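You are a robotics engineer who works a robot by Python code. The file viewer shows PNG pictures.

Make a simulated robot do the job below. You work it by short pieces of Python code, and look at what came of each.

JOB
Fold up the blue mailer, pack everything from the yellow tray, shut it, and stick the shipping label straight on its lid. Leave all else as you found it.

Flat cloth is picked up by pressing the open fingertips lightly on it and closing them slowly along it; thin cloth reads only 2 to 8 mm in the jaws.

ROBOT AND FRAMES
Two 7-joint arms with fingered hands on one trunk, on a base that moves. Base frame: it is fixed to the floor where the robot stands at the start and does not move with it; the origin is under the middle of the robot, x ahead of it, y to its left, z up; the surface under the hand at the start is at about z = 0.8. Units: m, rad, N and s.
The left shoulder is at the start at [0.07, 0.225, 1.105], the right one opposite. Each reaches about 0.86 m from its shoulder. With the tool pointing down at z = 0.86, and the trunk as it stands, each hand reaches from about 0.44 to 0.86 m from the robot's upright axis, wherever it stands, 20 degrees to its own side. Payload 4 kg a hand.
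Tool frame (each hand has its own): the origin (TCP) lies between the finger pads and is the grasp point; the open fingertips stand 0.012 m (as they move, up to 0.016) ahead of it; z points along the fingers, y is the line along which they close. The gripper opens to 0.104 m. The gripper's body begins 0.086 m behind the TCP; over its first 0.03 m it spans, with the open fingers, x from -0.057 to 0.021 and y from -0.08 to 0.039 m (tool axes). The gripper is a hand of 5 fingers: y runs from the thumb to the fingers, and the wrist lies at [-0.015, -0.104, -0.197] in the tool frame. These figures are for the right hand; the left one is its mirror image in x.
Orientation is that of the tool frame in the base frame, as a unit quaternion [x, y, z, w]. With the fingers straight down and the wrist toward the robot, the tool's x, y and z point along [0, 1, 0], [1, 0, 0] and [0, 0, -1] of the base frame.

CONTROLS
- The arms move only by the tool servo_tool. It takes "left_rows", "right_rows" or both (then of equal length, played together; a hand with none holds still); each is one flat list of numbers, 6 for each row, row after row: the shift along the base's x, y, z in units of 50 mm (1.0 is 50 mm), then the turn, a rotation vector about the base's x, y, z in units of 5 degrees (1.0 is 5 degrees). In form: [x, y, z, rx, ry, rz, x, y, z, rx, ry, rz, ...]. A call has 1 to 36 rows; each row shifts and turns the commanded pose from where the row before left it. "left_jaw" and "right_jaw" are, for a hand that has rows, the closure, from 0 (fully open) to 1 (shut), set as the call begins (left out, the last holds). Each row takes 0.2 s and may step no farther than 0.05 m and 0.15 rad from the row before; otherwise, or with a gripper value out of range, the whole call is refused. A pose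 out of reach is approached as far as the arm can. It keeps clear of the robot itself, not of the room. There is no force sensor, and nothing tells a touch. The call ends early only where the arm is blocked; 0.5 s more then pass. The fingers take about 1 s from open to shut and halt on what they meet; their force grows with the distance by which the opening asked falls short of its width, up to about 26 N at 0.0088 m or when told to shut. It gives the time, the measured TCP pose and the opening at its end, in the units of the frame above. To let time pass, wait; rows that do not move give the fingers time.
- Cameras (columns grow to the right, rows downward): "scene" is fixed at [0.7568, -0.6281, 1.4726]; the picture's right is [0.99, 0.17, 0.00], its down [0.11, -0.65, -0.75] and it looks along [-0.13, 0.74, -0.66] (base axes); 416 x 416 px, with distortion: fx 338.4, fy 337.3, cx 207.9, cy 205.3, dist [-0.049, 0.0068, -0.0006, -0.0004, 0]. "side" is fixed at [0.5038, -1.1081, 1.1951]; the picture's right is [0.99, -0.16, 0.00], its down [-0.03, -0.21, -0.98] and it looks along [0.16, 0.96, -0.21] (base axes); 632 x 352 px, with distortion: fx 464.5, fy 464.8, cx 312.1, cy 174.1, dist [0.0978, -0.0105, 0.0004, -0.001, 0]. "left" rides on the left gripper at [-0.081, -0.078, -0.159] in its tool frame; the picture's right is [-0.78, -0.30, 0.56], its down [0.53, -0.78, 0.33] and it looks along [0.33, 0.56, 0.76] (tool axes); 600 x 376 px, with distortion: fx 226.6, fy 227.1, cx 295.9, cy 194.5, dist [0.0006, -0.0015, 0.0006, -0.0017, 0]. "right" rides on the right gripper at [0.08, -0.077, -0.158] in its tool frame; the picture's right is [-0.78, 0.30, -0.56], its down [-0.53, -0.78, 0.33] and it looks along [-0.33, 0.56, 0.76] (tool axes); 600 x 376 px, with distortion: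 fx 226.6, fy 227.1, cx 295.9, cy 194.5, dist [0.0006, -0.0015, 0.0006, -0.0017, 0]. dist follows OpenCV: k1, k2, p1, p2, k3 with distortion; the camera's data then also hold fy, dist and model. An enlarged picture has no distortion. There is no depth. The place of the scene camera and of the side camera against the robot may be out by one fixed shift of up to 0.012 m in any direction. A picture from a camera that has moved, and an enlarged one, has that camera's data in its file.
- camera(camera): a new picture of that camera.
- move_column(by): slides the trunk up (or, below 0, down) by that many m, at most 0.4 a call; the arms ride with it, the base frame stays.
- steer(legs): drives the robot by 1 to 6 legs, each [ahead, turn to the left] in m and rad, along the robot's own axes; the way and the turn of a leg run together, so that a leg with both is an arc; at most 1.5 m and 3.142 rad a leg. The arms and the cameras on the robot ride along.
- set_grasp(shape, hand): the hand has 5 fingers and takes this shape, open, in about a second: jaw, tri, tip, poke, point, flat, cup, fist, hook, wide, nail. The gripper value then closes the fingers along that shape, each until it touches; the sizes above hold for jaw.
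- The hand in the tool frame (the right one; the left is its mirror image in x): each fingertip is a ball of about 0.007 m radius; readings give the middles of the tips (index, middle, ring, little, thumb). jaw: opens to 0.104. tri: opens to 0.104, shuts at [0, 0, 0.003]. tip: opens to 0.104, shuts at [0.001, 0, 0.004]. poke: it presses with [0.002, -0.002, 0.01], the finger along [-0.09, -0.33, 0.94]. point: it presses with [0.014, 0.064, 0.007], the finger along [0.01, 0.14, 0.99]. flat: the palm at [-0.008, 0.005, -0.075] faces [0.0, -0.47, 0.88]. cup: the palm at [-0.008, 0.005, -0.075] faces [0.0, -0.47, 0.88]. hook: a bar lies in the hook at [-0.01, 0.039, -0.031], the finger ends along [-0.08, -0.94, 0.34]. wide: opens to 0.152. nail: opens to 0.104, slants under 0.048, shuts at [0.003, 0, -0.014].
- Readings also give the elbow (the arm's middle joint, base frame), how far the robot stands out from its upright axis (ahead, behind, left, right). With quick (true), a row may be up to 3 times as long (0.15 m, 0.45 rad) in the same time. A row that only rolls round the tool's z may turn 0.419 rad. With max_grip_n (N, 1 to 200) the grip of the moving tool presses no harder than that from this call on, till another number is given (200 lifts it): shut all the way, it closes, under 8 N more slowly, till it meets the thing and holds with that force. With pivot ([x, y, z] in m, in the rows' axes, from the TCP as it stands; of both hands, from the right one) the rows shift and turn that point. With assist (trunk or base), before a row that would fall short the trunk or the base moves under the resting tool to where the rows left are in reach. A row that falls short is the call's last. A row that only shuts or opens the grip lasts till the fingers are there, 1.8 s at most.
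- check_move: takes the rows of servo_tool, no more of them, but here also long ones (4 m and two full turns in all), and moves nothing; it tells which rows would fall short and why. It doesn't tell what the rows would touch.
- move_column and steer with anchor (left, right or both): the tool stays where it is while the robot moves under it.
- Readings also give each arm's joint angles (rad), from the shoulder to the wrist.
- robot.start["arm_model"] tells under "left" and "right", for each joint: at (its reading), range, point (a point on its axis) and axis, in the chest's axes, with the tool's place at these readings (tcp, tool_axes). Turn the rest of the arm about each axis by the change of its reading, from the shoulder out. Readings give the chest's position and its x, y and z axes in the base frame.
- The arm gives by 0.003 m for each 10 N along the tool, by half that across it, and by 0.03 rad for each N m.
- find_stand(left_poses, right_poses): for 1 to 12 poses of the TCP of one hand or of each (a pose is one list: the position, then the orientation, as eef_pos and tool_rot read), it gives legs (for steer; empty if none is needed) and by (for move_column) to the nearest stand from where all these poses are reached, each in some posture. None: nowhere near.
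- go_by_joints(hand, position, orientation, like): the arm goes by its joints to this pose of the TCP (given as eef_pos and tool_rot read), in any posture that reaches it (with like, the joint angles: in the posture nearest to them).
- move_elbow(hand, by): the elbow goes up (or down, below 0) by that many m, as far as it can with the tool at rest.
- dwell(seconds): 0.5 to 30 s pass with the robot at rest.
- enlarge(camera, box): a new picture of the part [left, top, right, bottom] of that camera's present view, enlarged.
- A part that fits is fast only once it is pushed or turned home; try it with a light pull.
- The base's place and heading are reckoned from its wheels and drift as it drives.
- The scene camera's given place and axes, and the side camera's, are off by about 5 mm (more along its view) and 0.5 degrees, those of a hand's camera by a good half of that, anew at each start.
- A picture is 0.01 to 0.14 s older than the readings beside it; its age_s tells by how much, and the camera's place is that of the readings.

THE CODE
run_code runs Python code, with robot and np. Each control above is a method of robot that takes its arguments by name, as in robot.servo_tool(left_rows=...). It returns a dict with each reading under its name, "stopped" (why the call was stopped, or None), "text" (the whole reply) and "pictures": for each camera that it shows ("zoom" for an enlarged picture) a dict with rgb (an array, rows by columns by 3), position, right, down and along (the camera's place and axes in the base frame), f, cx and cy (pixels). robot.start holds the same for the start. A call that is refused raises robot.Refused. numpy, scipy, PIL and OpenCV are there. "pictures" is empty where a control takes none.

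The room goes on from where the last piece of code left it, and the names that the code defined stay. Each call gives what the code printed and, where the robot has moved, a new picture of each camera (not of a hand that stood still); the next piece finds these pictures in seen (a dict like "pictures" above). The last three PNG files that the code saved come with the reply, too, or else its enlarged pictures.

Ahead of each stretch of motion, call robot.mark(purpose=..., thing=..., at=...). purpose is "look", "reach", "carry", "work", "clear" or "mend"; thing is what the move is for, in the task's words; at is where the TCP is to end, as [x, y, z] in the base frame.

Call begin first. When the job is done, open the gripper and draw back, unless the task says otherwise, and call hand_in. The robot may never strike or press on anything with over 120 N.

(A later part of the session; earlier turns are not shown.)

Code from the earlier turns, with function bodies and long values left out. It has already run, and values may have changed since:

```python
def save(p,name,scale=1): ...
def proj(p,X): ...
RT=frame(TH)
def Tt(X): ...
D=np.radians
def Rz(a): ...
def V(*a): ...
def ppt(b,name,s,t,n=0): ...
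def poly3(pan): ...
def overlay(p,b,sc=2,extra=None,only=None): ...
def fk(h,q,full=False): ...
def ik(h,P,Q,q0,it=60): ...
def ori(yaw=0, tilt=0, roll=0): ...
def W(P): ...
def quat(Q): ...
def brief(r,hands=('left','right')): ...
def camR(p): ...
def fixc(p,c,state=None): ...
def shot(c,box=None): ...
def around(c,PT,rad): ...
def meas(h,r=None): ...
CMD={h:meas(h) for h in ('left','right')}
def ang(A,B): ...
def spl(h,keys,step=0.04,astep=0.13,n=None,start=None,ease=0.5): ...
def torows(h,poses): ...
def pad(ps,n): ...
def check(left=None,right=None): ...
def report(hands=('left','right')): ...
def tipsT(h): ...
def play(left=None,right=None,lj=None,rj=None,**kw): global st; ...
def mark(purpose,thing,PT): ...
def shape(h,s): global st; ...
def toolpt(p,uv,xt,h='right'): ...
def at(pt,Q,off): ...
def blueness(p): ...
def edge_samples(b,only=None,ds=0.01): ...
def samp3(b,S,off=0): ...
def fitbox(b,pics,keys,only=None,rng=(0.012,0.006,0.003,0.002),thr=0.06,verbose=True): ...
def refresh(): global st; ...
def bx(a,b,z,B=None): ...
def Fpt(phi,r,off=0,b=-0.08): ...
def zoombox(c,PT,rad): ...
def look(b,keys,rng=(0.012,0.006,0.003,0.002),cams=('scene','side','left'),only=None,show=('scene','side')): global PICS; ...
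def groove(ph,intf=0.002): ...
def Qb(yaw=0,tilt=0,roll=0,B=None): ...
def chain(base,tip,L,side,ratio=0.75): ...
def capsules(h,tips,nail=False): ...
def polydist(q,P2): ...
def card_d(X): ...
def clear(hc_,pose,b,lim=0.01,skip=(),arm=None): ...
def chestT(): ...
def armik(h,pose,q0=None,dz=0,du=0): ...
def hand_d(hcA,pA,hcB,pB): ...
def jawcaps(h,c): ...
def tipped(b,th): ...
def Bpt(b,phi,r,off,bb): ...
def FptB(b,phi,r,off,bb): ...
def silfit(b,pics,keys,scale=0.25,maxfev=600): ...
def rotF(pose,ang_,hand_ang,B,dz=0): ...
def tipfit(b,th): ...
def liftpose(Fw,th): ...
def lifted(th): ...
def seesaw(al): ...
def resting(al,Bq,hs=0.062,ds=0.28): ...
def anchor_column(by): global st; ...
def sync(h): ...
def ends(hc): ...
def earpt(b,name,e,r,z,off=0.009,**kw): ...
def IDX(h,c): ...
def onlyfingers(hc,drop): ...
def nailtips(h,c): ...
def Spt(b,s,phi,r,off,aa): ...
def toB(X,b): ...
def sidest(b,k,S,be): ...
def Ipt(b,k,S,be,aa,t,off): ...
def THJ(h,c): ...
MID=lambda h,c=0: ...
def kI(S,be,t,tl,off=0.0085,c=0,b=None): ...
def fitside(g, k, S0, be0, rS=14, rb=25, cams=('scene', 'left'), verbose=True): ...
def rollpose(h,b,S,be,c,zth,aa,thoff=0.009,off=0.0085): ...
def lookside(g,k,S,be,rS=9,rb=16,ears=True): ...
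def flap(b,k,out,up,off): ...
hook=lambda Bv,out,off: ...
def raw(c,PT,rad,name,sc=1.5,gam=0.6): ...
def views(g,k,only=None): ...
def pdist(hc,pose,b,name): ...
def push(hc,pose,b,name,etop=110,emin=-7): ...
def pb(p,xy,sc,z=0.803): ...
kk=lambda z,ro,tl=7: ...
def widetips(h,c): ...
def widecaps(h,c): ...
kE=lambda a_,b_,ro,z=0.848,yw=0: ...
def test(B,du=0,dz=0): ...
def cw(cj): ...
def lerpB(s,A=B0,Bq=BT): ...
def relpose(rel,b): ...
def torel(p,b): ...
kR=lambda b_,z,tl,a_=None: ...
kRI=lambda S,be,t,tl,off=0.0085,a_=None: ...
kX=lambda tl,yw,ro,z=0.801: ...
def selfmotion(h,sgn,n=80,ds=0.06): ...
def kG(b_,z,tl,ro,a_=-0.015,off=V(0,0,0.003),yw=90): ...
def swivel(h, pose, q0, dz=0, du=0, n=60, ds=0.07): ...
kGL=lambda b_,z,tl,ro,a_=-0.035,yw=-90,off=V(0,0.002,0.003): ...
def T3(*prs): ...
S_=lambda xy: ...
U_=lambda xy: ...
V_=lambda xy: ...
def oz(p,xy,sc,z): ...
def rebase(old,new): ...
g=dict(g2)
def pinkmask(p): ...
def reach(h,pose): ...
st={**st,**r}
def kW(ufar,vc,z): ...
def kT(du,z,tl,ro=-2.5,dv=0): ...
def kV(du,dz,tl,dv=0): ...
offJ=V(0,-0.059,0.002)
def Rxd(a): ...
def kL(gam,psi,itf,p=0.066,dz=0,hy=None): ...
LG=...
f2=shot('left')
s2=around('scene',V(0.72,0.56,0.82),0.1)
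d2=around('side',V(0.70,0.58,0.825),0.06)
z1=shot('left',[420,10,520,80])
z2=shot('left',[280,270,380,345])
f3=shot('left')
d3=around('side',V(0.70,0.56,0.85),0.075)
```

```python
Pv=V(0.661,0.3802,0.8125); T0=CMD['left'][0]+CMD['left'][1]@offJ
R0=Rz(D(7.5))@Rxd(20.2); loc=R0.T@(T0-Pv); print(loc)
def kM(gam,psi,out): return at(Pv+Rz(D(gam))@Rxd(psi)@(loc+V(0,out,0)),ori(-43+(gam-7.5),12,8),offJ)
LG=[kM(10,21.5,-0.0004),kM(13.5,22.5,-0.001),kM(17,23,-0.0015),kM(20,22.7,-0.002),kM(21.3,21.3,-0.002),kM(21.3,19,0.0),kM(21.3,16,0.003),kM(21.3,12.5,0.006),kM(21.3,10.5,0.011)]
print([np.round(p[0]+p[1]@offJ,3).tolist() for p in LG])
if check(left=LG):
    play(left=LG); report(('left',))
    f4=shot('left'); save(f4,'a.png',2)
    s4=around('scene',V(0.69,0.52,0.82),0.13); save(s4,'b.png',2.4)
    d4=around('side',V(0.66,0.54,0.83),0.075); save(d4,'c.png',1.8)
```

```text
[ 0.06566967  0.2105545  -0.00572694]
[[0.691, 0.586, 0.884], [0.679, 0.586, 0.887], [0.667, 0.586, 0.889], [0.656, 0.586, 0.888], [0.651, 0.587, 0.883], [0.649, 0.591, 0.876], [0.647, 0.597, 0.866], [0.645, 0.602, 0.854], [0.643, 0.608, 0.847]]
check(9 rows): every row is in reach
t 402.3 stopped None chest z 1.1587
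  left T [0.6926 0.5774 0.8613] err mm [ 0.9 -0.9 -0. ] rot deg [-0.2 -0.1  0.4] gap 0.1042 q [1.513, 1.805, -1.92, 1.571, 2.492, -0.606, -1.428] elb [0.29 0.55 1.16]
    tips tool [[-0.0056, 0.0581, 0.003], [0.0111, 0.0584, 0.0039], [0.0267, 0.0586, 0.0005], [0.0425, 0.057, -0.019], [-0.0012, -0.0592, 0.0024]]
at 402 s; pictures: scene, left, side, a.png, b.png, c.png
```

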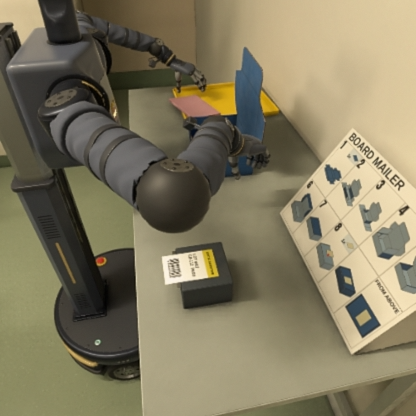

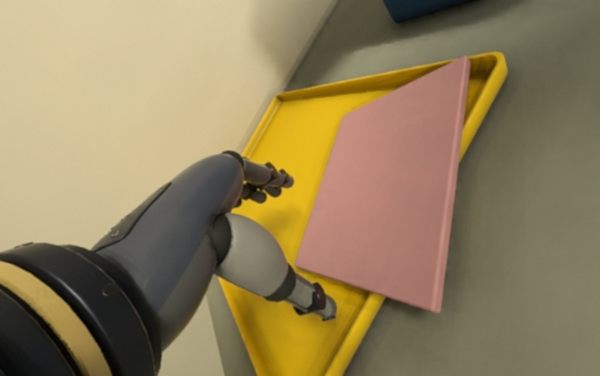

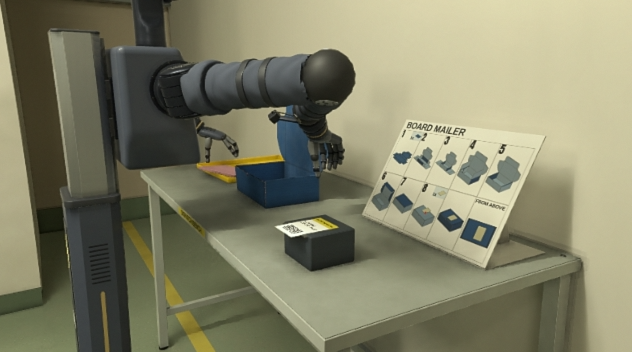

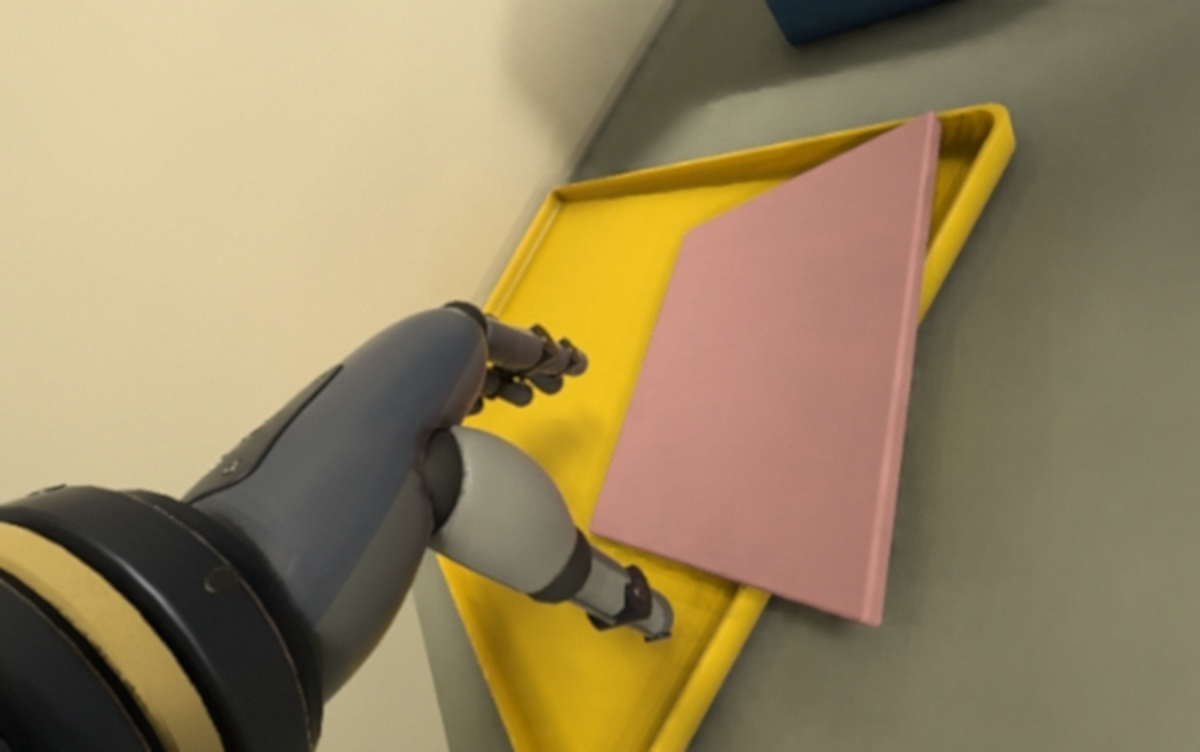

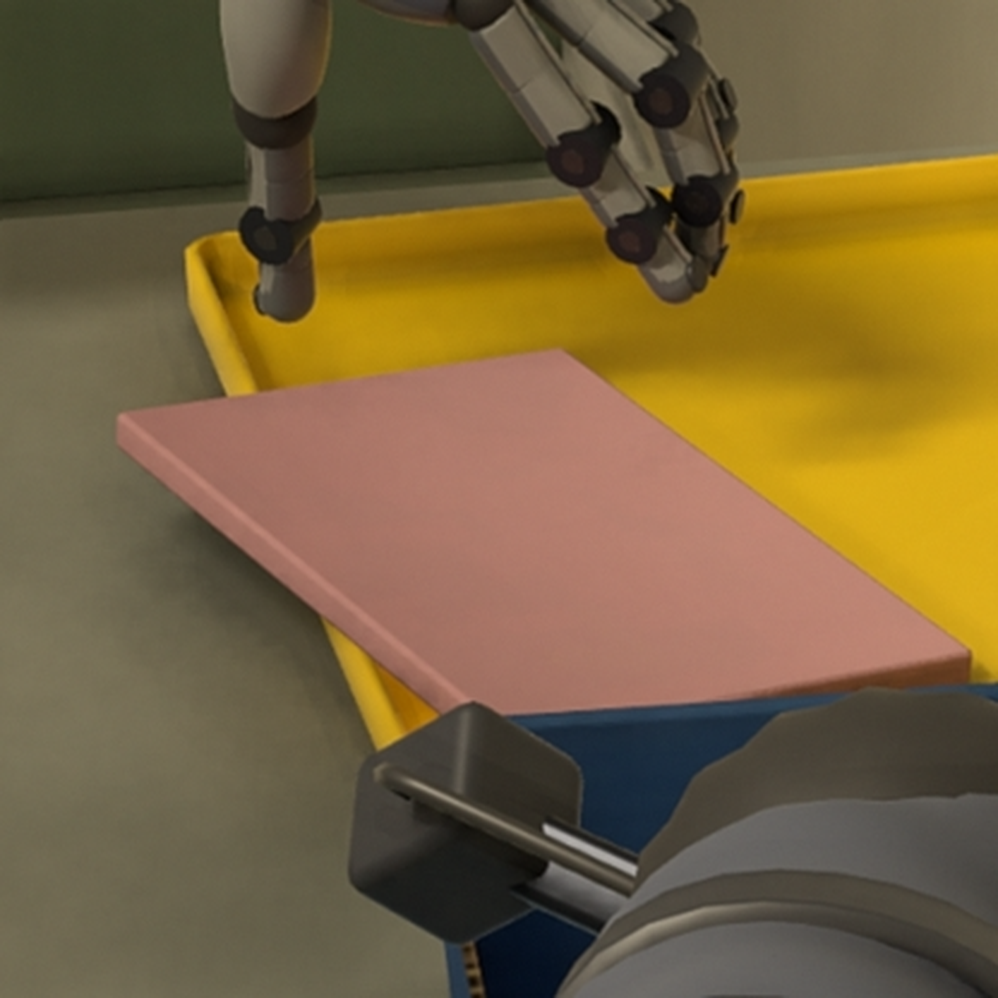

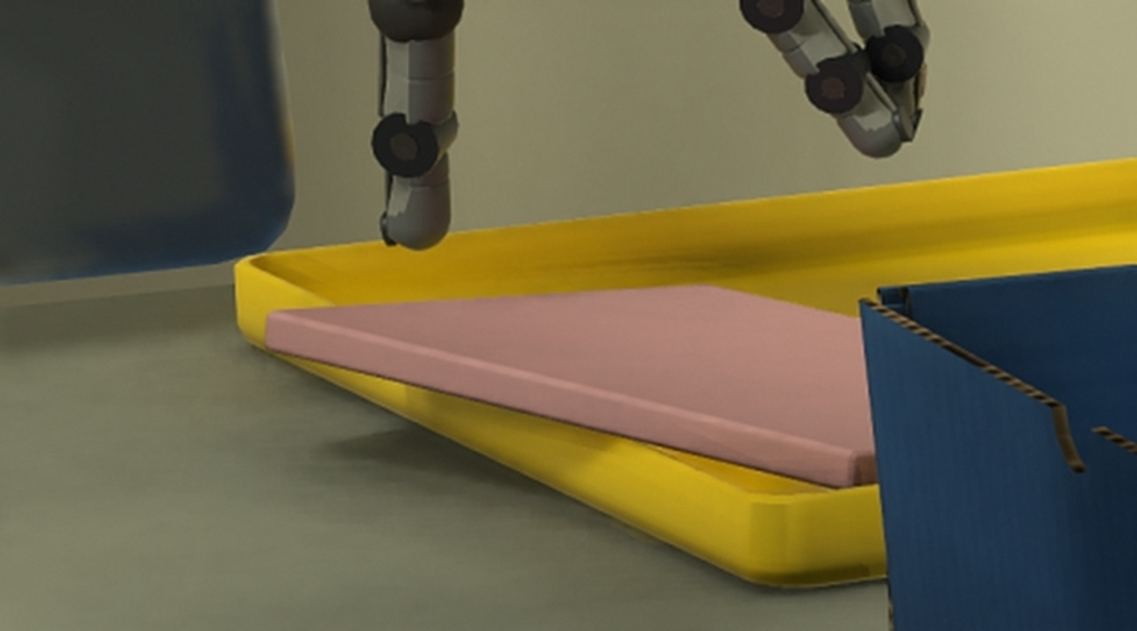

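```python
nl=T3((f4,(866,620),2),(s4,(119,415),2.4),(d4,(268,312),1.8)); fl=T3((f4,(590,529),2),(s4,(562,349),2.4),(d4,(710,286),1.8)); nr=T3((f4,(931,112),2),(d4,(855,453),1.8)); fr=T3((f4,(686,233),2),(s4,(970,651),2.4))
print(nl,fl,nr,fr,sep='\n')
for xy in ((975,104),(760,147),(556,188)): print('right rim outer',oz(f4,xy,2,0.821))
for xy in ((1000,130),(930,280),(750,600),(665,745)): print('near rim top',oz(f4,xy,2,0.821))
print('scene near rim outer',oz(s4,(186,255),2.4,0.821),oz(s4,(375,735),2.4,0.821))
FN=np.array([nl[0],fl[0],fr[0],nr[0]]); print(np.linalg.norm(FN-np.roll(FN,1,0),axis=1))
el=(FN[0]-FN[3]+FN[1]-FN[2]); el/=np.linalg.norm(el); ew=(FN[1]-FN[0]+FN[2]-FN[3]); ew/=np.linalg.norm(ew); en=np.cross(ew,el); print(el,ew,en,np.degrees(np.arctan2(ew[1],ew[0])))
```

```text
(array([0.5925, 0.5641, 0.8357]), array([0.4, 0.6, 0.5]))
(array([0.7194, 0.6158, 0.8207]), array([0.1, 0.2, 0.1]))
(array([0.6686, 0.3807, 0.8286]), array([0.2, 0.2]))
(array([0.7949, 0.4338, 0.8134]), array([0.4, 0.4]))
right rim outer [0.6585 0.3722 0.821 ]
right rim outer [0.7655 0.3783 0.821 ]
right rim outer [1.0384 0.3939 0.821 ]
near rim top [0.6437 0.3867 0.821 ]
near rim top [0.6361 0.4515 0.821 ]
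near rim top [0.6298 0.5858 0.821 ]
near rim top [0.6278 0.6468 0.821 ]
scene near rim outer [0.6244 0.6967 0.821 ] [0.6374 0.402  0.821 ]
[0.19868865 0.13784593 0.19717388 0.13784898]
[-0.3829613   0.92304789  0.03637627] [ 0.91842079  0.38013625 -0.10954308] [0.11494145 0.00854204 0.99332384] 22.484763989154434
at 402 s; pictures: none, as the robot has not moved
```

```python
offP=V(0,0,0.003)
pin=FN[0]+0.0205*ew-0.018*el-0.004*en
Qn=ori(22.5,52,2); kN=at(pin,Qn,offP); print(np.round(pin,4))
for c_ in (0.80,0.935):
    T_=kN[0]+widetips('left',c_)@Qn.T; print(c_,np.round(np.c_[(T_-FN[0])@ew,-(T_-FN[0])@el,(T_-FN[0])@en,T_[:,2],T_[:,0]],4))
print(clear(widecaps('left',0.8),kN,g,0.012))
q0=st['left_joint angles']
q,e,arm=armik('left',kN,[0.5,0.6,-0.5,1.9,0.5,-0.3,0],du=-0.185); print(np.round(q,2),e,np.round(arm,3))
kk=at(bx(-0.03,0.08,0.9,g),ori(-3,52,0),offP); q,e,arm=armik('left',kk,q,du=-0.185); print(np.round(q,2),e,np.round(arm,3))
```

```text
[0.6178 0.5552 0.8288]
0.8 [[ 0.0329  0.0241  0.0145  0.8457  0.6334]
 [ 0.0331  0.0071  0.0143  0.8461  0.6271]
 [ 0.0301 -0.0092  0.0173  0.8499  0.6186]
 [ 0.0184 -0.0242  0.0251  0.8595  0.6031]
 [ 0.0081  0.0181 -0.0236  0.8107  0.6041]]
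0.935 [[ 0.0277  0.0241  0.0057  0.8375  0.6276]
 [ 0.0277  0.0071  0.0056  0.838   0.6212]
 [ 0.0247 -0.009   0.0085  0.8418  0.6127]
 [ 0.0147 -0.024   0.0165  0.8513  0.5988]
 [ 0.0137  0.0181 -0.015   0.8187  0.6102]]
['tray/idx2 1', 'tray/mid2 4', 'table/th2 3', 'table/th1 8']
[-0.2   0.4   0.45  1.68  0.25 -0.11  0.16] 1.7306115643520724e-06 [[0.121 0.362 0.86 ]
 [0.407 0.483 0.87 ]]
[ 0.    0.2  -0.07  2.   -0.01 -0.44  0.21] 3.6917604125391123e-06 [[0.185 0.29  0.835]
 [0.474 0.251 0.941]]
at 402 s; pictures: none, as the robot has not moved
```

```python
old=list(st['robot x, y, heading'])
mark('reach','pink foam sheet, by its overhanging corner',CMD['left'][0]+V(-0.185,0,0))
r=robot.steer(legs=[[-0.185,0.0]]); st={**st,**r}; print(r['stopped'],r['robot x, y, heading'],Tt(V(*r['robot x, y, heading'][:2],0)))
rebase(old,st['robot x, y, heading']); sync('left'); sync('right'); report()
f5=shot('left',[230,0,520,260]); save(f5,'a.png',2)
```

```text
None [0.0916, 0.0345, 0.377] [ 0.0979 -0.0006  0.    ]
cmd offset left [3.2 0.7 1.1]
cmd offset right [ 1.1  0.7 -0.2]
t 404.4 stopped None chest z 1.1582
  left T [0.5025 0.578  0.861 ] err mm [ 0.1 -1.1 -1.5] rot deg [-0.2 -0.1  0.4] gap 0.1041 q [1.511, 1.805, -1.92, 1.573, 2.491, -0.604, -1.428] elb [0.1  0.55 1.15]
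    tips tool [[-0.0056, 0.0581, 0.003], [0.0111, 0.0584, 0.0039], [0.0267, 0.0586, 0.0005], [0.0425, 0.057, -0.019], [-0.0012, -0.0592, 0.0024]]
  right T [ 0.543  -0.1358  0.9341] err mm [ 1.   1.1 -2. ] rot deg [ 0.6 -0.4 -0.2] gap 0.0402 q [1.812, 1.122, -2.033, 2.367, 0.791, -0.7, 0.965] elb [ 0.33 -0.51  1.19]
    tips tool [[0.0055, 0.0282, 0.0041], [-0.0103, 0.0281, 0.0044], [-0.0261, 0.0295, 0.0006], [-0.0433, 0.0308, -0.0127], [0.0003, -0.0297, 0.003]]
at 404 s; pictures: scene, right, left, side, a.png
```

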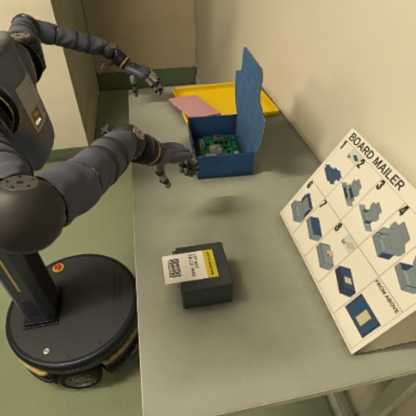

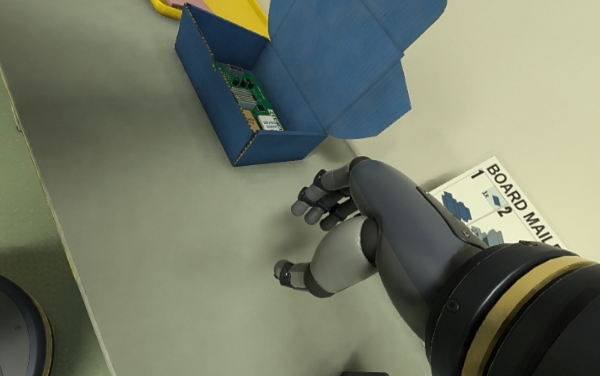

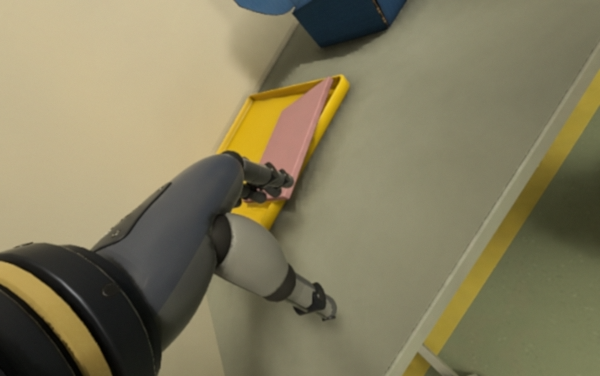

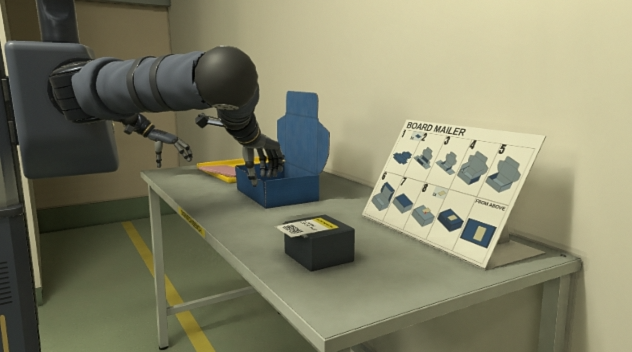

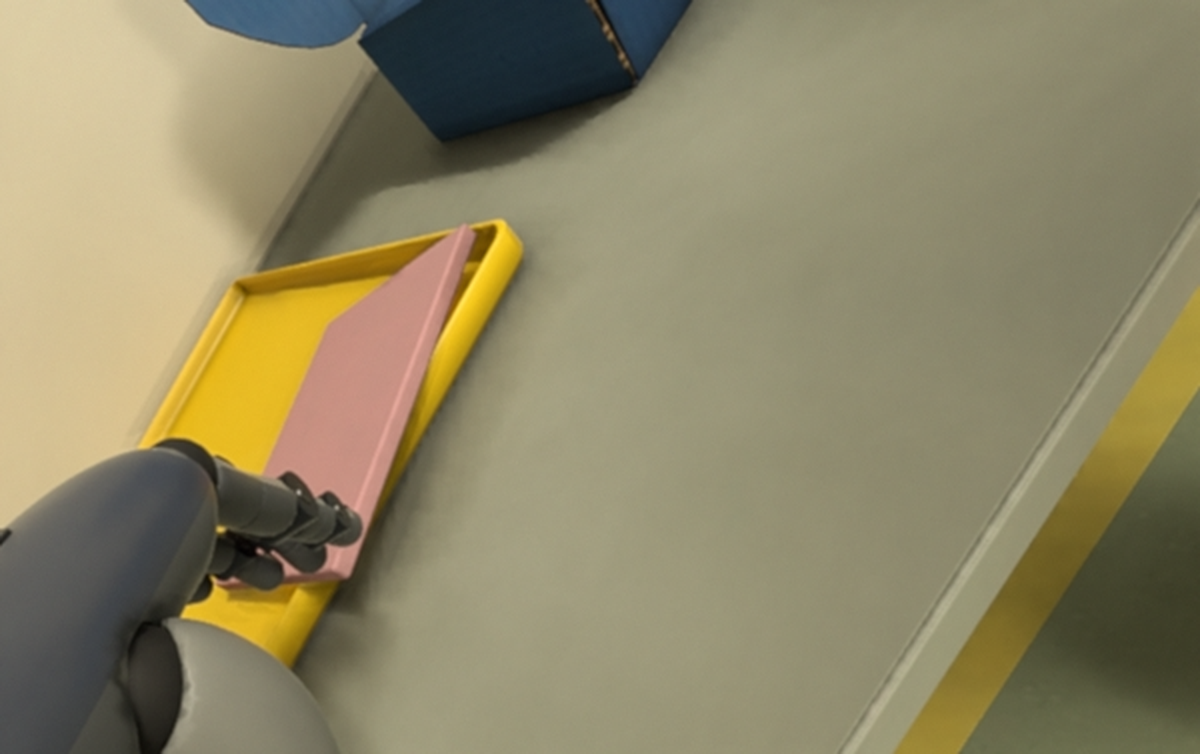

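```python
print('pred',np.round((proj(f5,FN@RT.T)+0.5)*2-0.5,1))
print('nl',oz(f5,(333,570),2,0.8357),'nr',oz(f5,(466,225),2,0.8286),'fr',oz(f5,(330,324),2,0.8134))
hw=V(np.cos(D(22.5)),np.sin(D(22.5)),0)
kA1=(kN[0]-hw*0.038+V(0,0,0.005),Qn)
LF=spl('left',[(V(0.525,0.545,0.858),ori(0,33,4)),kA1],step=0.035,astep=0.14,ease=0.4)
LN=[(kN[0]-hw*d+V(0,0,z),Qn) for d,z in ((0.02,0.003),(0.007,0.0025),(0.001,0.002))]
q=None
for p in LF+LN:
    q,e,arm=armik('left',p,q); print(np.round(p[0],3),clear(widecaps('left',0.8),p,g,0.012,arm=arm,skip=('tray',)),np.round(q,1),np.round(arm[0],2))
check(left=LF+LN)
```

```text
pred [[333.5 569.4]
 [215.8 582.1]
 [328.6 325.1]
 [464.2 225.6]]
nl [0.5926 0.5645 0.8357] nr [0.6672 0.3805 0.8286] fr [0.7937 0.4329 0.8134]
[0.503 0.571 0.862] [] [ 1.8  1.9 -2.1  1.6  2.3 -0.6 -1.3] [0.08 0.54 1.12]
[0.507 0.562 0.862] [] [ 2.   2.  -2.2  1.7  2.2 -0.5 -1.2] [0.06 0.53 1.1 ]
[0.512 0.554 0.861] [] [ 2.   2.  -2.3  1.8  2.1 -0.3 -1.1] [0.05 0.52 1.08]
[0.519 0.548 0.859] [] [ 2.1  2.1 -2.4  1.8  2.  -0.2 -0.9] [0.04 0.52 1.07]
[0.526 0.545 0.858] [] [ 1.6  1.9 -2.2  1.9  1.7  0.3 -0.4] [0.08 0.54 1.14]
[0.537 0.543 0.854] [] [ 0.7  1.7 -1.6  1.9  2.   0.7 -0.4] [0.14 0.55 1.18]
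[0.551 0.541 0.848] [] [ 0.5  1.7 -1.4  1.9  2.1  0.9 -0.5] [0.16 0.55 1.17]
[0.566 0.54  0.842] [] [ 0.3  1.6 -1.3  1.9  2.2  1.  -0.6] [0.17 0.55 1.14]
[0.58  0.54  0.836] ['table/th2 8'] [ 0.2  1.5 -1.1  1.8  2.2  1.1 -0.7] [0.18 0.55 1.11]
[0.597 0.547 0.834] ['table/th2 6', 'table/th1 11'] [ 0.1  1.4 -0.9  1.7  2.2  1.  -0.7] [0.18 0.55 1.09]
[0.609 0.552 0.833] ['table/th2 6', 'table/th1 11'] [ 0.1  1.4 -0.8  1.7  2.2  1.  -0.7] [0.18 0.54 1.08]
[0.615 0.554 0.833] ['table/th2 5', 'table/th1 10'] [-0.   1.3 -0.7  1.7  2.1  0.9 -0.7] [0.17 0.54 1.07]
check(12 rows): every row is in reach
at 404 s; pictures: scene, side
```

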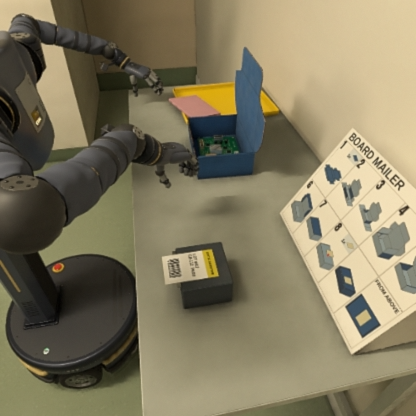

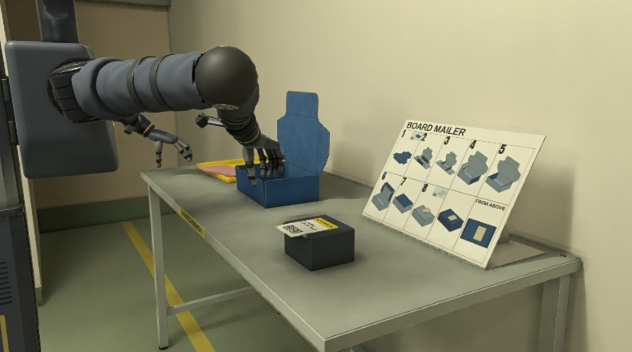

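```python
r=robot.check_move(left_rows=torows('left',LF+LN)); print({k:(v if k!='text' else '') for k,v in r.items()})
for qs in ([0.3,1.3,-0.3,1.55,1.9,-1.2,-1.3],[-0.1,0.9,0.5,1.55,1.4,-1.4,-1.1]):
    q,e,arm=armik('left',CMD['left'],qs); print('start',np.round(q,2),np.round(arm[0],2))
    for p in LF+LN:
        q,e,arm=armik('left',p,q); print('   ',np.round(q,1),np.round(arm[0],2))
```

```text
{'stopped': None, 'text': '', 'every row is in reach': '', 'left fingertips at the last pose, as now bent (base frame)': [[0.408, 0.758, 0.876], [0.397, 0.771, 0.876], [0.384, 0.781, 0.88], [0.361, 0.781, 0.89], [0.35, 0.714, 0.785]], 'pictures': {}}
start [ 1.58  1.81 -1.97  1.57  2.45 -0.63 -1.4 ] [0.1  0.55 1.15]
    [ 1.8  1.9 -2.2  1.6  2.3 -0.6 -1.3] [0.08 0.54 1.12]
    [ 2.   2.  -2.2  1.7  2.2 -0.5 -1.2] [0.06 0.53 1.1 ]
    [ 2.   2.  -2.3  1.8  2.1 -0.3 -1.1] [0.05 0.52 1.08]
    [ 2.1  2.1 -2.4  1.8  2.  -0.2 -0.9] [0.04 0.52 1.07]
    [ 1.6  1.9 -2.2  1.9  1.7  0.3 -0.4] [0.08 0.54 1.14]
    [ 0.7  1.7 -1.6  1.9  2.   0.7 -0.4] [0.14 0.55 1.18]
    [ 0.5  1.7 -1.4  1.9  2.1  0.9 -0.5] [0.16 0.55 1.17]
    [ 0.3  1.6 -1.3  1.9  2.2  1.  -0.6] [0.17 0.55 1.14]
    [ 0.2  1.5 -1.1  1.8  2.2  1.1 -0.7] [0.18 0.55 1.11]
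    [ 0.1  1.4 -0.9  1.7  2.2  1.  -0.7] [0.18 0.55 1.09]
    [ 0.1  1.4 -0.8  1.7  2.2  1.  -0.7] [0.18 0.54 1.08]
    [-0.   1.3 -0.7  1.7  2.1  0.9 -0.7] [0.17 0.54 1.07]
start [-0.29  0.86  0.76  1.57  1.51 -1.29 -1.06] [0.12 0.48 0.96]
    [-0.3  0.8  0.8  1.6  1.5 -1.2 -1. ] [0.11 0.46 0.94]
    [-0.3  0.7  0.8  1.7  1.4 -1.2 -0.9] [0.1  0.44 0.92]
    [-0.3  0.6  0.9  1.8  1.3 -1.1 -0.9] [0.1  0.41 0.89]
    [-0.2  0.5  0.9  1.8  1.3 -1.1 -0.8] [0.11 0.38 0.88]
    [-0.2  0.4  0.9  1.9  1.2 -1.  -0.8] [0.11 0.36 0.86]
    [-0.2  0.3  0.8  1.9  1.2 -0.8 -0.8] [0.11 0.33 0.85]
    [-0.2  0.2  0.8  1.9  1.1 -0.6 -0.8] [0.11 0.31 0.84]
    [-0.2  0.2  0.7  1.9  1.1 -0.4 -0.8] [0.11 0.31 0.84]
    [-0.2  0.2  0.6  1.8  1.  -0.3 -0.7] [0.11 0.3  0.84]
    [-0.2  0.2  0.6  1.7  1.  -0.2 -0.7] [0.12 0.31 0.84]
    [-0.1  0.3  0.6  1.7  0.9 -0.2 -0.6] [0.13 0.32 0.84]
    [-0.1  0.3  0.5  1.7  0.9 -0.2 -0.6] [0.14 0.33 0.85]
at 404 s; pictures: scene, side
```

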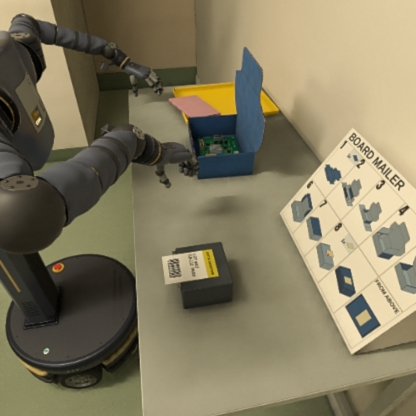

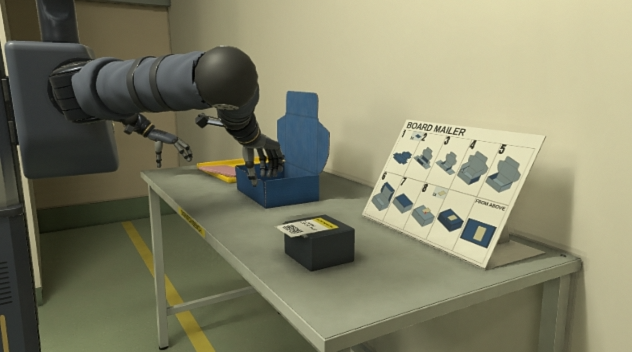

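```python
r=robot.move_elbow(hand='left',by=-0.18); st={**st,**r}; report(('left',))
if check(left=LF+LN):
    mark('reach','pink foam sheet, by its overhanging corner',kN[0])
    play(left=LF,lj=0.80,max_grip_n=12); report(('left',)); print(np.round(tipsT('left'),4))
    f6=shot('left',[230,130,480,330]); save(f6,'a.png',2)
    s6=around('scene',V(0.59,0.545,0.83),0.06); save(s6,'b.png',2.2)
    d6=around('side',V(0.59,0.545,0.83),0.05); save(d6,'c.png',1.8)
```

```text
t 406.7 stopped None chest z 1.1585
  left T [0.5024 0.5783 0.86  ] err mm [ 0.  -0.8 -2.5] rot deg [-0.3 -0.1  0.4] gap 0.1042 q [2.766, 2.231, -2.407, 1.571, 1.592, -1.199, -1.052] elb [0.1  0.49 0.98]
    tips tool [[-0.0056, 0.0581, 0.003], [0.0111, 0.0584, 0.0039], [0.0267, 0.0586, 0.0005], [0.0425, 0.057, -0.019], [-0.0012, -0.0592, 0.0024]]
check(12 rows): every row is in reach
t 410.6 stopped None chest z 1.1565
  left T [0.5804 0.5402 0.8345] err mm [-0.1  0.4 -1.2] rot deg [-0.3 -0.3  0.1] gap 0.0312 q [1.511, 1.396, -2.545, 1.805, 2.278, 1.255, -0.543] elb [0.23 0.55 1.14]
    tips tool [[-0.0065, 0.0213, 0.004], [0.0104, 0.0218, 0.0039], [0.0285, 0.0228, -0.0004], [0.0433, 0.0252, -0.0124], [0.0003, -0.023, 0.0029]]
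[[0.5981 0.5401 0.8487]
 [0.5918 0.5557 0.8496]
 [0.5823 0.5713 0.8535]
 [0.5693 0.5816 0.8632]
 [0.5692 0.5364 0.8146]]
at 411 s; pictures: scene, left, side, a.png, b.png, c.png
```

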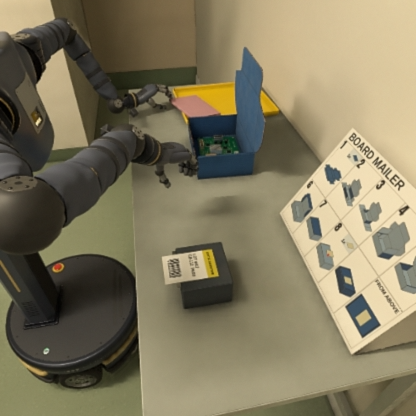

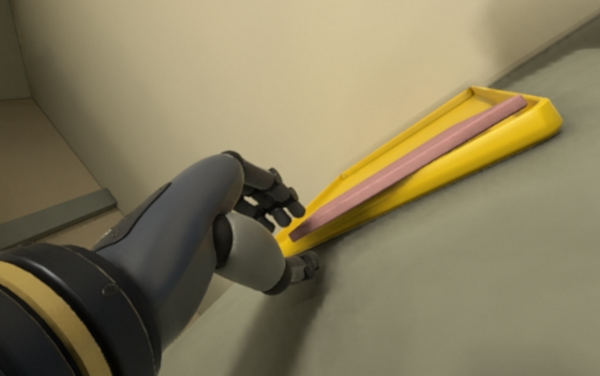

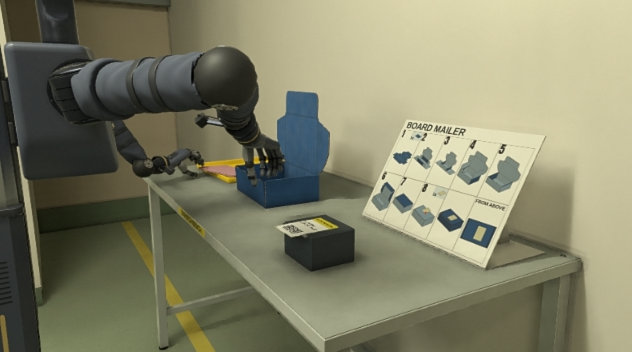

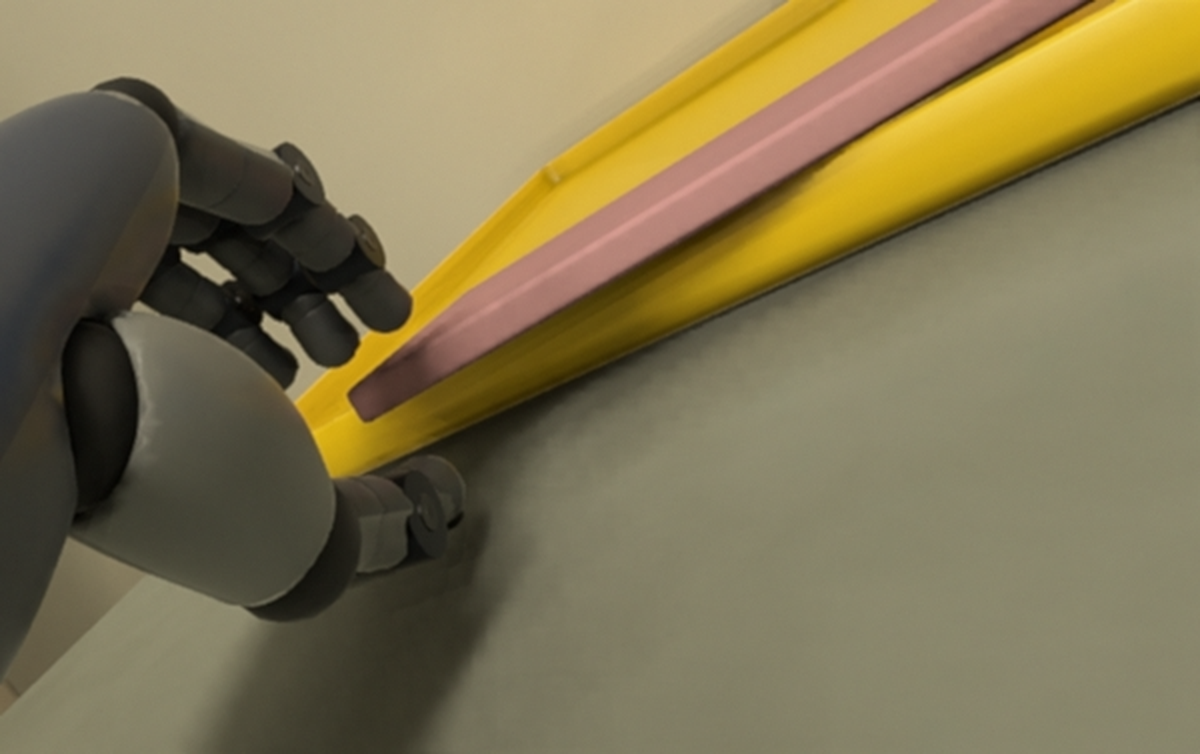

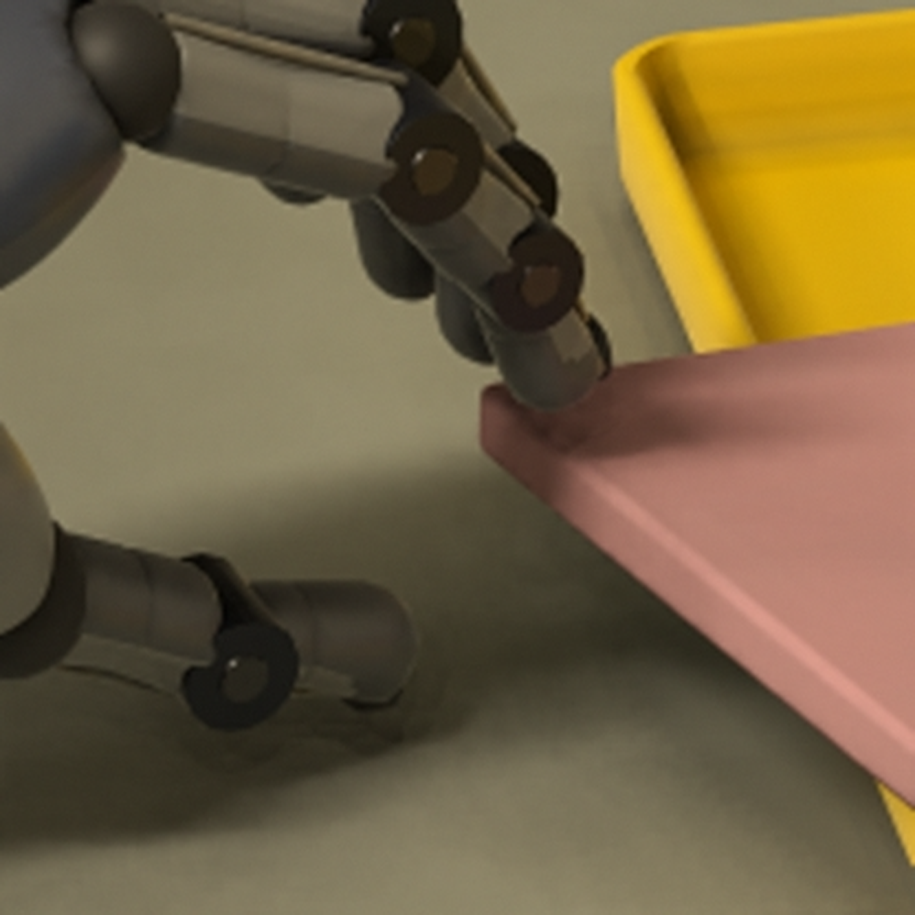

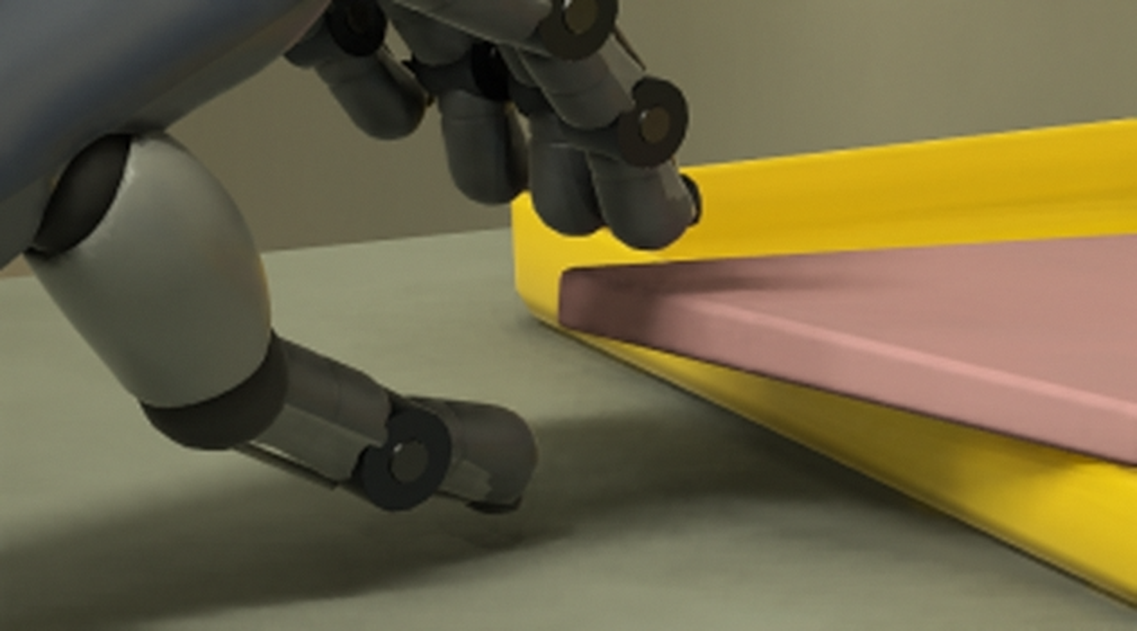

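```python
LN=[(kN[0]-hw*d+V(0,0,z),Qn) for d,z in ((0.022,0.0035),(0.008,0.003),(0.001,0.0025))]
play(left=LN); report(('left',)); print(np.round(tipsT('left'),4))
play(left=[(kN[0]+V(0,0,0.002),Qn)],lj=1.0,max_grip_n=9); report(('left',)); print(np.round(tipsT('left'),4))
f7=shot('left',[230,60,580,330]); save(f7,'a.png',2)
s7=around('scene',V(0.63,0.53,0.83),0.08); save(s7,'b.png',2.2)
d7=around('side',V(0.62,0.545,0.83),0.05); save(d7,'c.png',1.8)
```

```text
t 411.7 stopped None chest z 1.1606
  left T [0.6149 0.5531 0.8315] err mm [ 0.3 -0.8 -1.7] rot deg [-0.4 -0.2  0. ] gap 0.0312 q [1.337, 1.346, -2.316, 1.677, 2.295, 1.169, -0.524] elb [0.24 0.54 1.13]
    tips tool [[-0.0065, 0.0213, 0.004], [0.0104, 0.0218, 0.0039], [0.0285, 0.0228, -0.0004], [0.0433, 0.0252, -0.0124], [0.0003, -0.023, 0.0029]]
[[0.6326 0.5529 0.8457]
 [0.6263 0.5686 0.8466]
 [0.6169 0.5842 0.8505]
 [0.6039 0.5945 0.8602]
 [0.6037 0.5493 0.8116]]
t 412.4 stopped None chest z 1.1583
  left T [0.6162 0.5547 0.8323] err mm [ 0.6  0.4 -0.4] rot deg [-0.3 -0.3  0.1] gap 0.0165 q [1.306, 1.354, -2.269, 1.676, 2.29, 1.155, -0.534] elb [0.24 0.54 1.12]
    tips tool [[-0.0059, 0.0162, 0.0042], [0.011, 0.0143, 0.0035], [0.0282, 0.0159, 0.0004], [0.043, 0.0144, -0.0115], [-0.0006, -0.0152, 0.0033]]
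[[0.6308 0.5541 0.8424]
 [0.6227 0.5691 0.8417]
 [0.6148 0.5843 0.8454]
 [0.5996 0.5938 0.8519]
 [0.6101 0.5519 0.8183]]
at 412 s; pictures: scene, left, side, a.png, b.png, c.png
```

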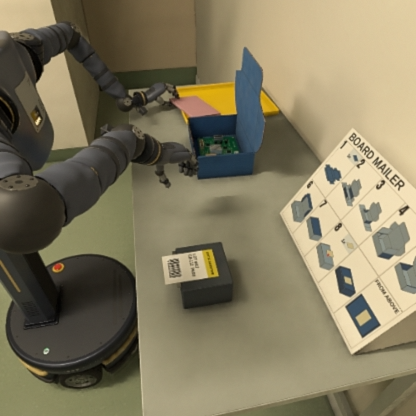

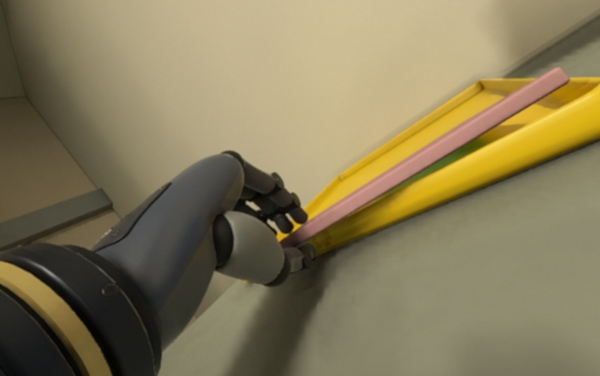

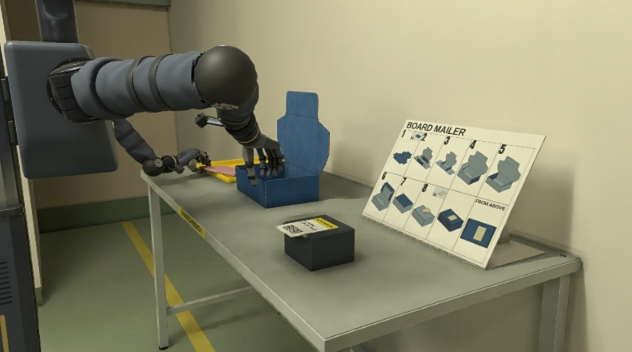

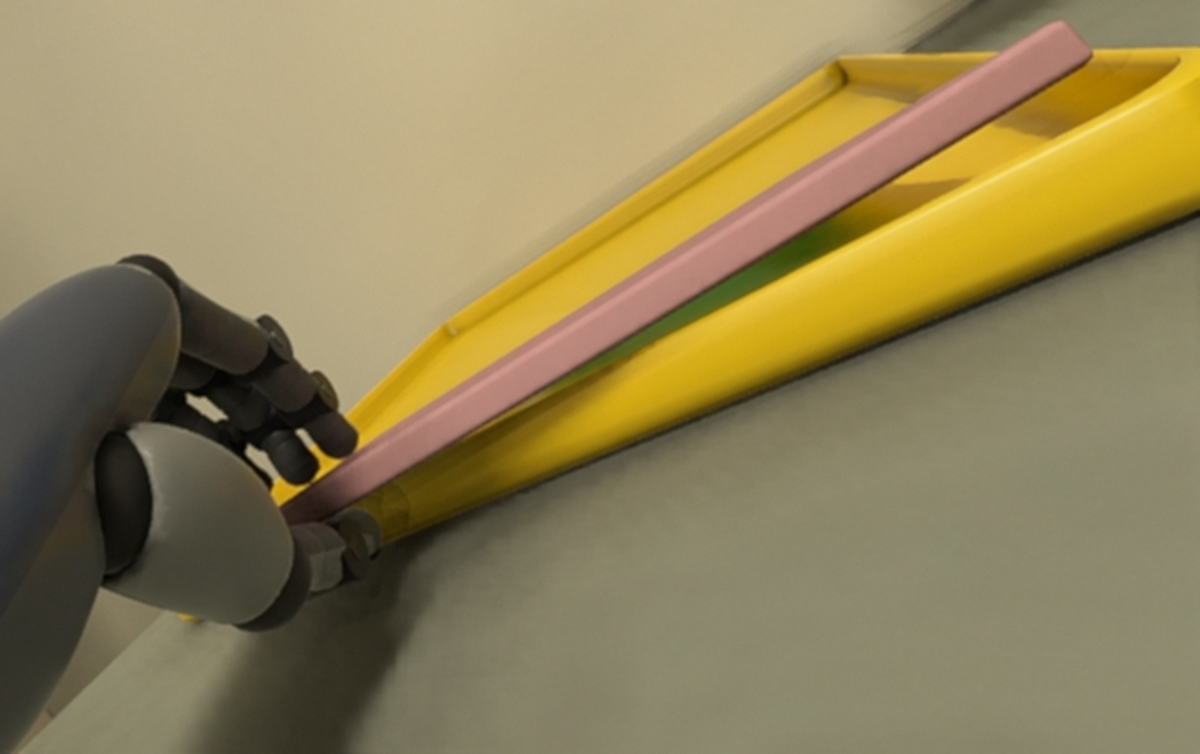

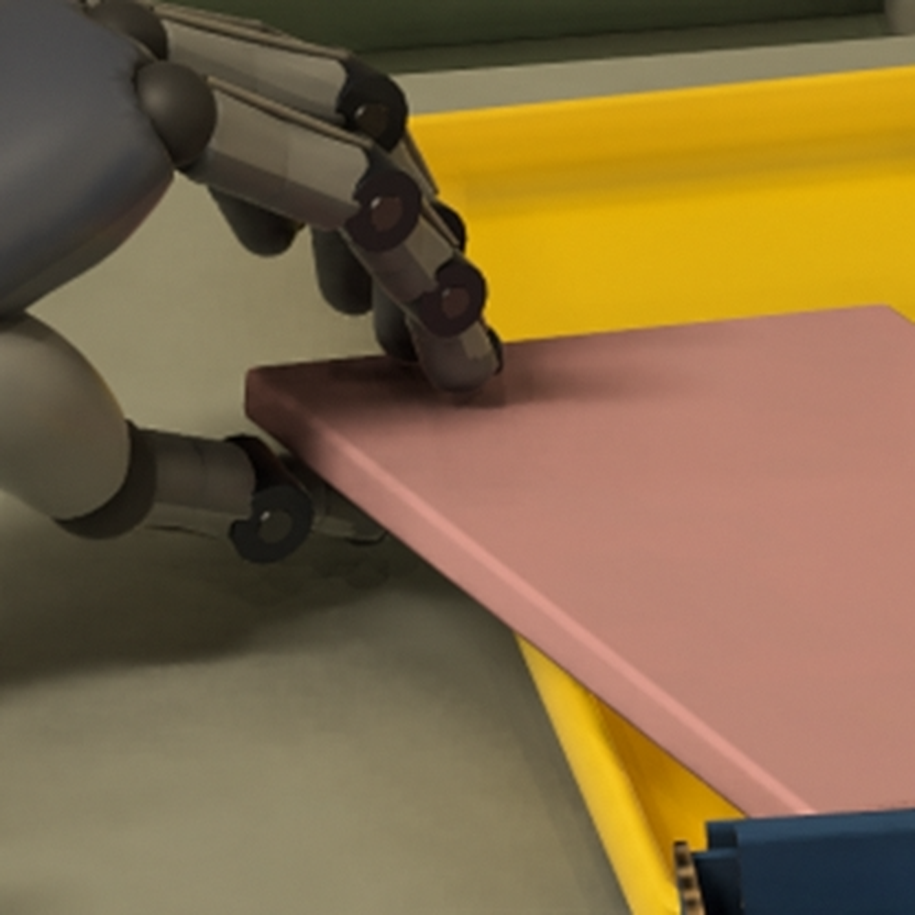

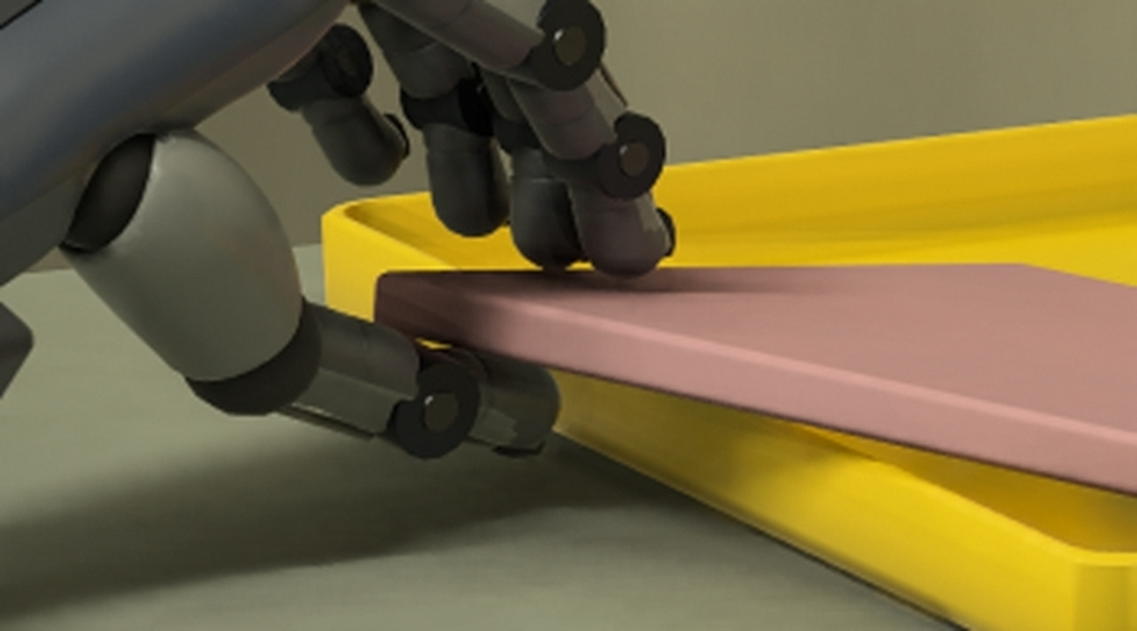

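```python
play(left=[CMD['left']]*2); report(('left',)); print(np.round(tipsT('left'),4))
s7=around('scene',V(0.62,0.55,0.83),0.05); save(s7,'b.png',2.0)
d7=around('side',V(0.62,0.545,0.83),0.05); save(d7,'c.png',1.8)
```

```text
t 413.8 stopped None chest z 1.1583
  left T [0.6158 0.5544 0.8323] err mm [ 0.2  0.2 -0.4] rot deg [-0.3 -0.5  0. ] gap 0.0126 q [1.302, 1.353, -2.271, 1.674, 2.286, 1.162, -0.529] elb [0.24 0.54 1.12]
    tips tool [[-0.0053, 0.0145, 0.0042], [0.0108, 0.0145, 0.004], [0.0276, 0.0088, -0.0004], [0.0429, 0.0123, -0.0115], [-0.0007, -0.0106, 0.0025]]
[[0.6292 0.554  0.8411]
 [0.6228 0.5688 0.8416]
 [0.61   0.5817 0.8402]
 [0.598  0.593  0.8502]
 [0.6118 0.5523 0.8224]]
at 414 s; pictures: scene, left, side, b.png, c.png
```

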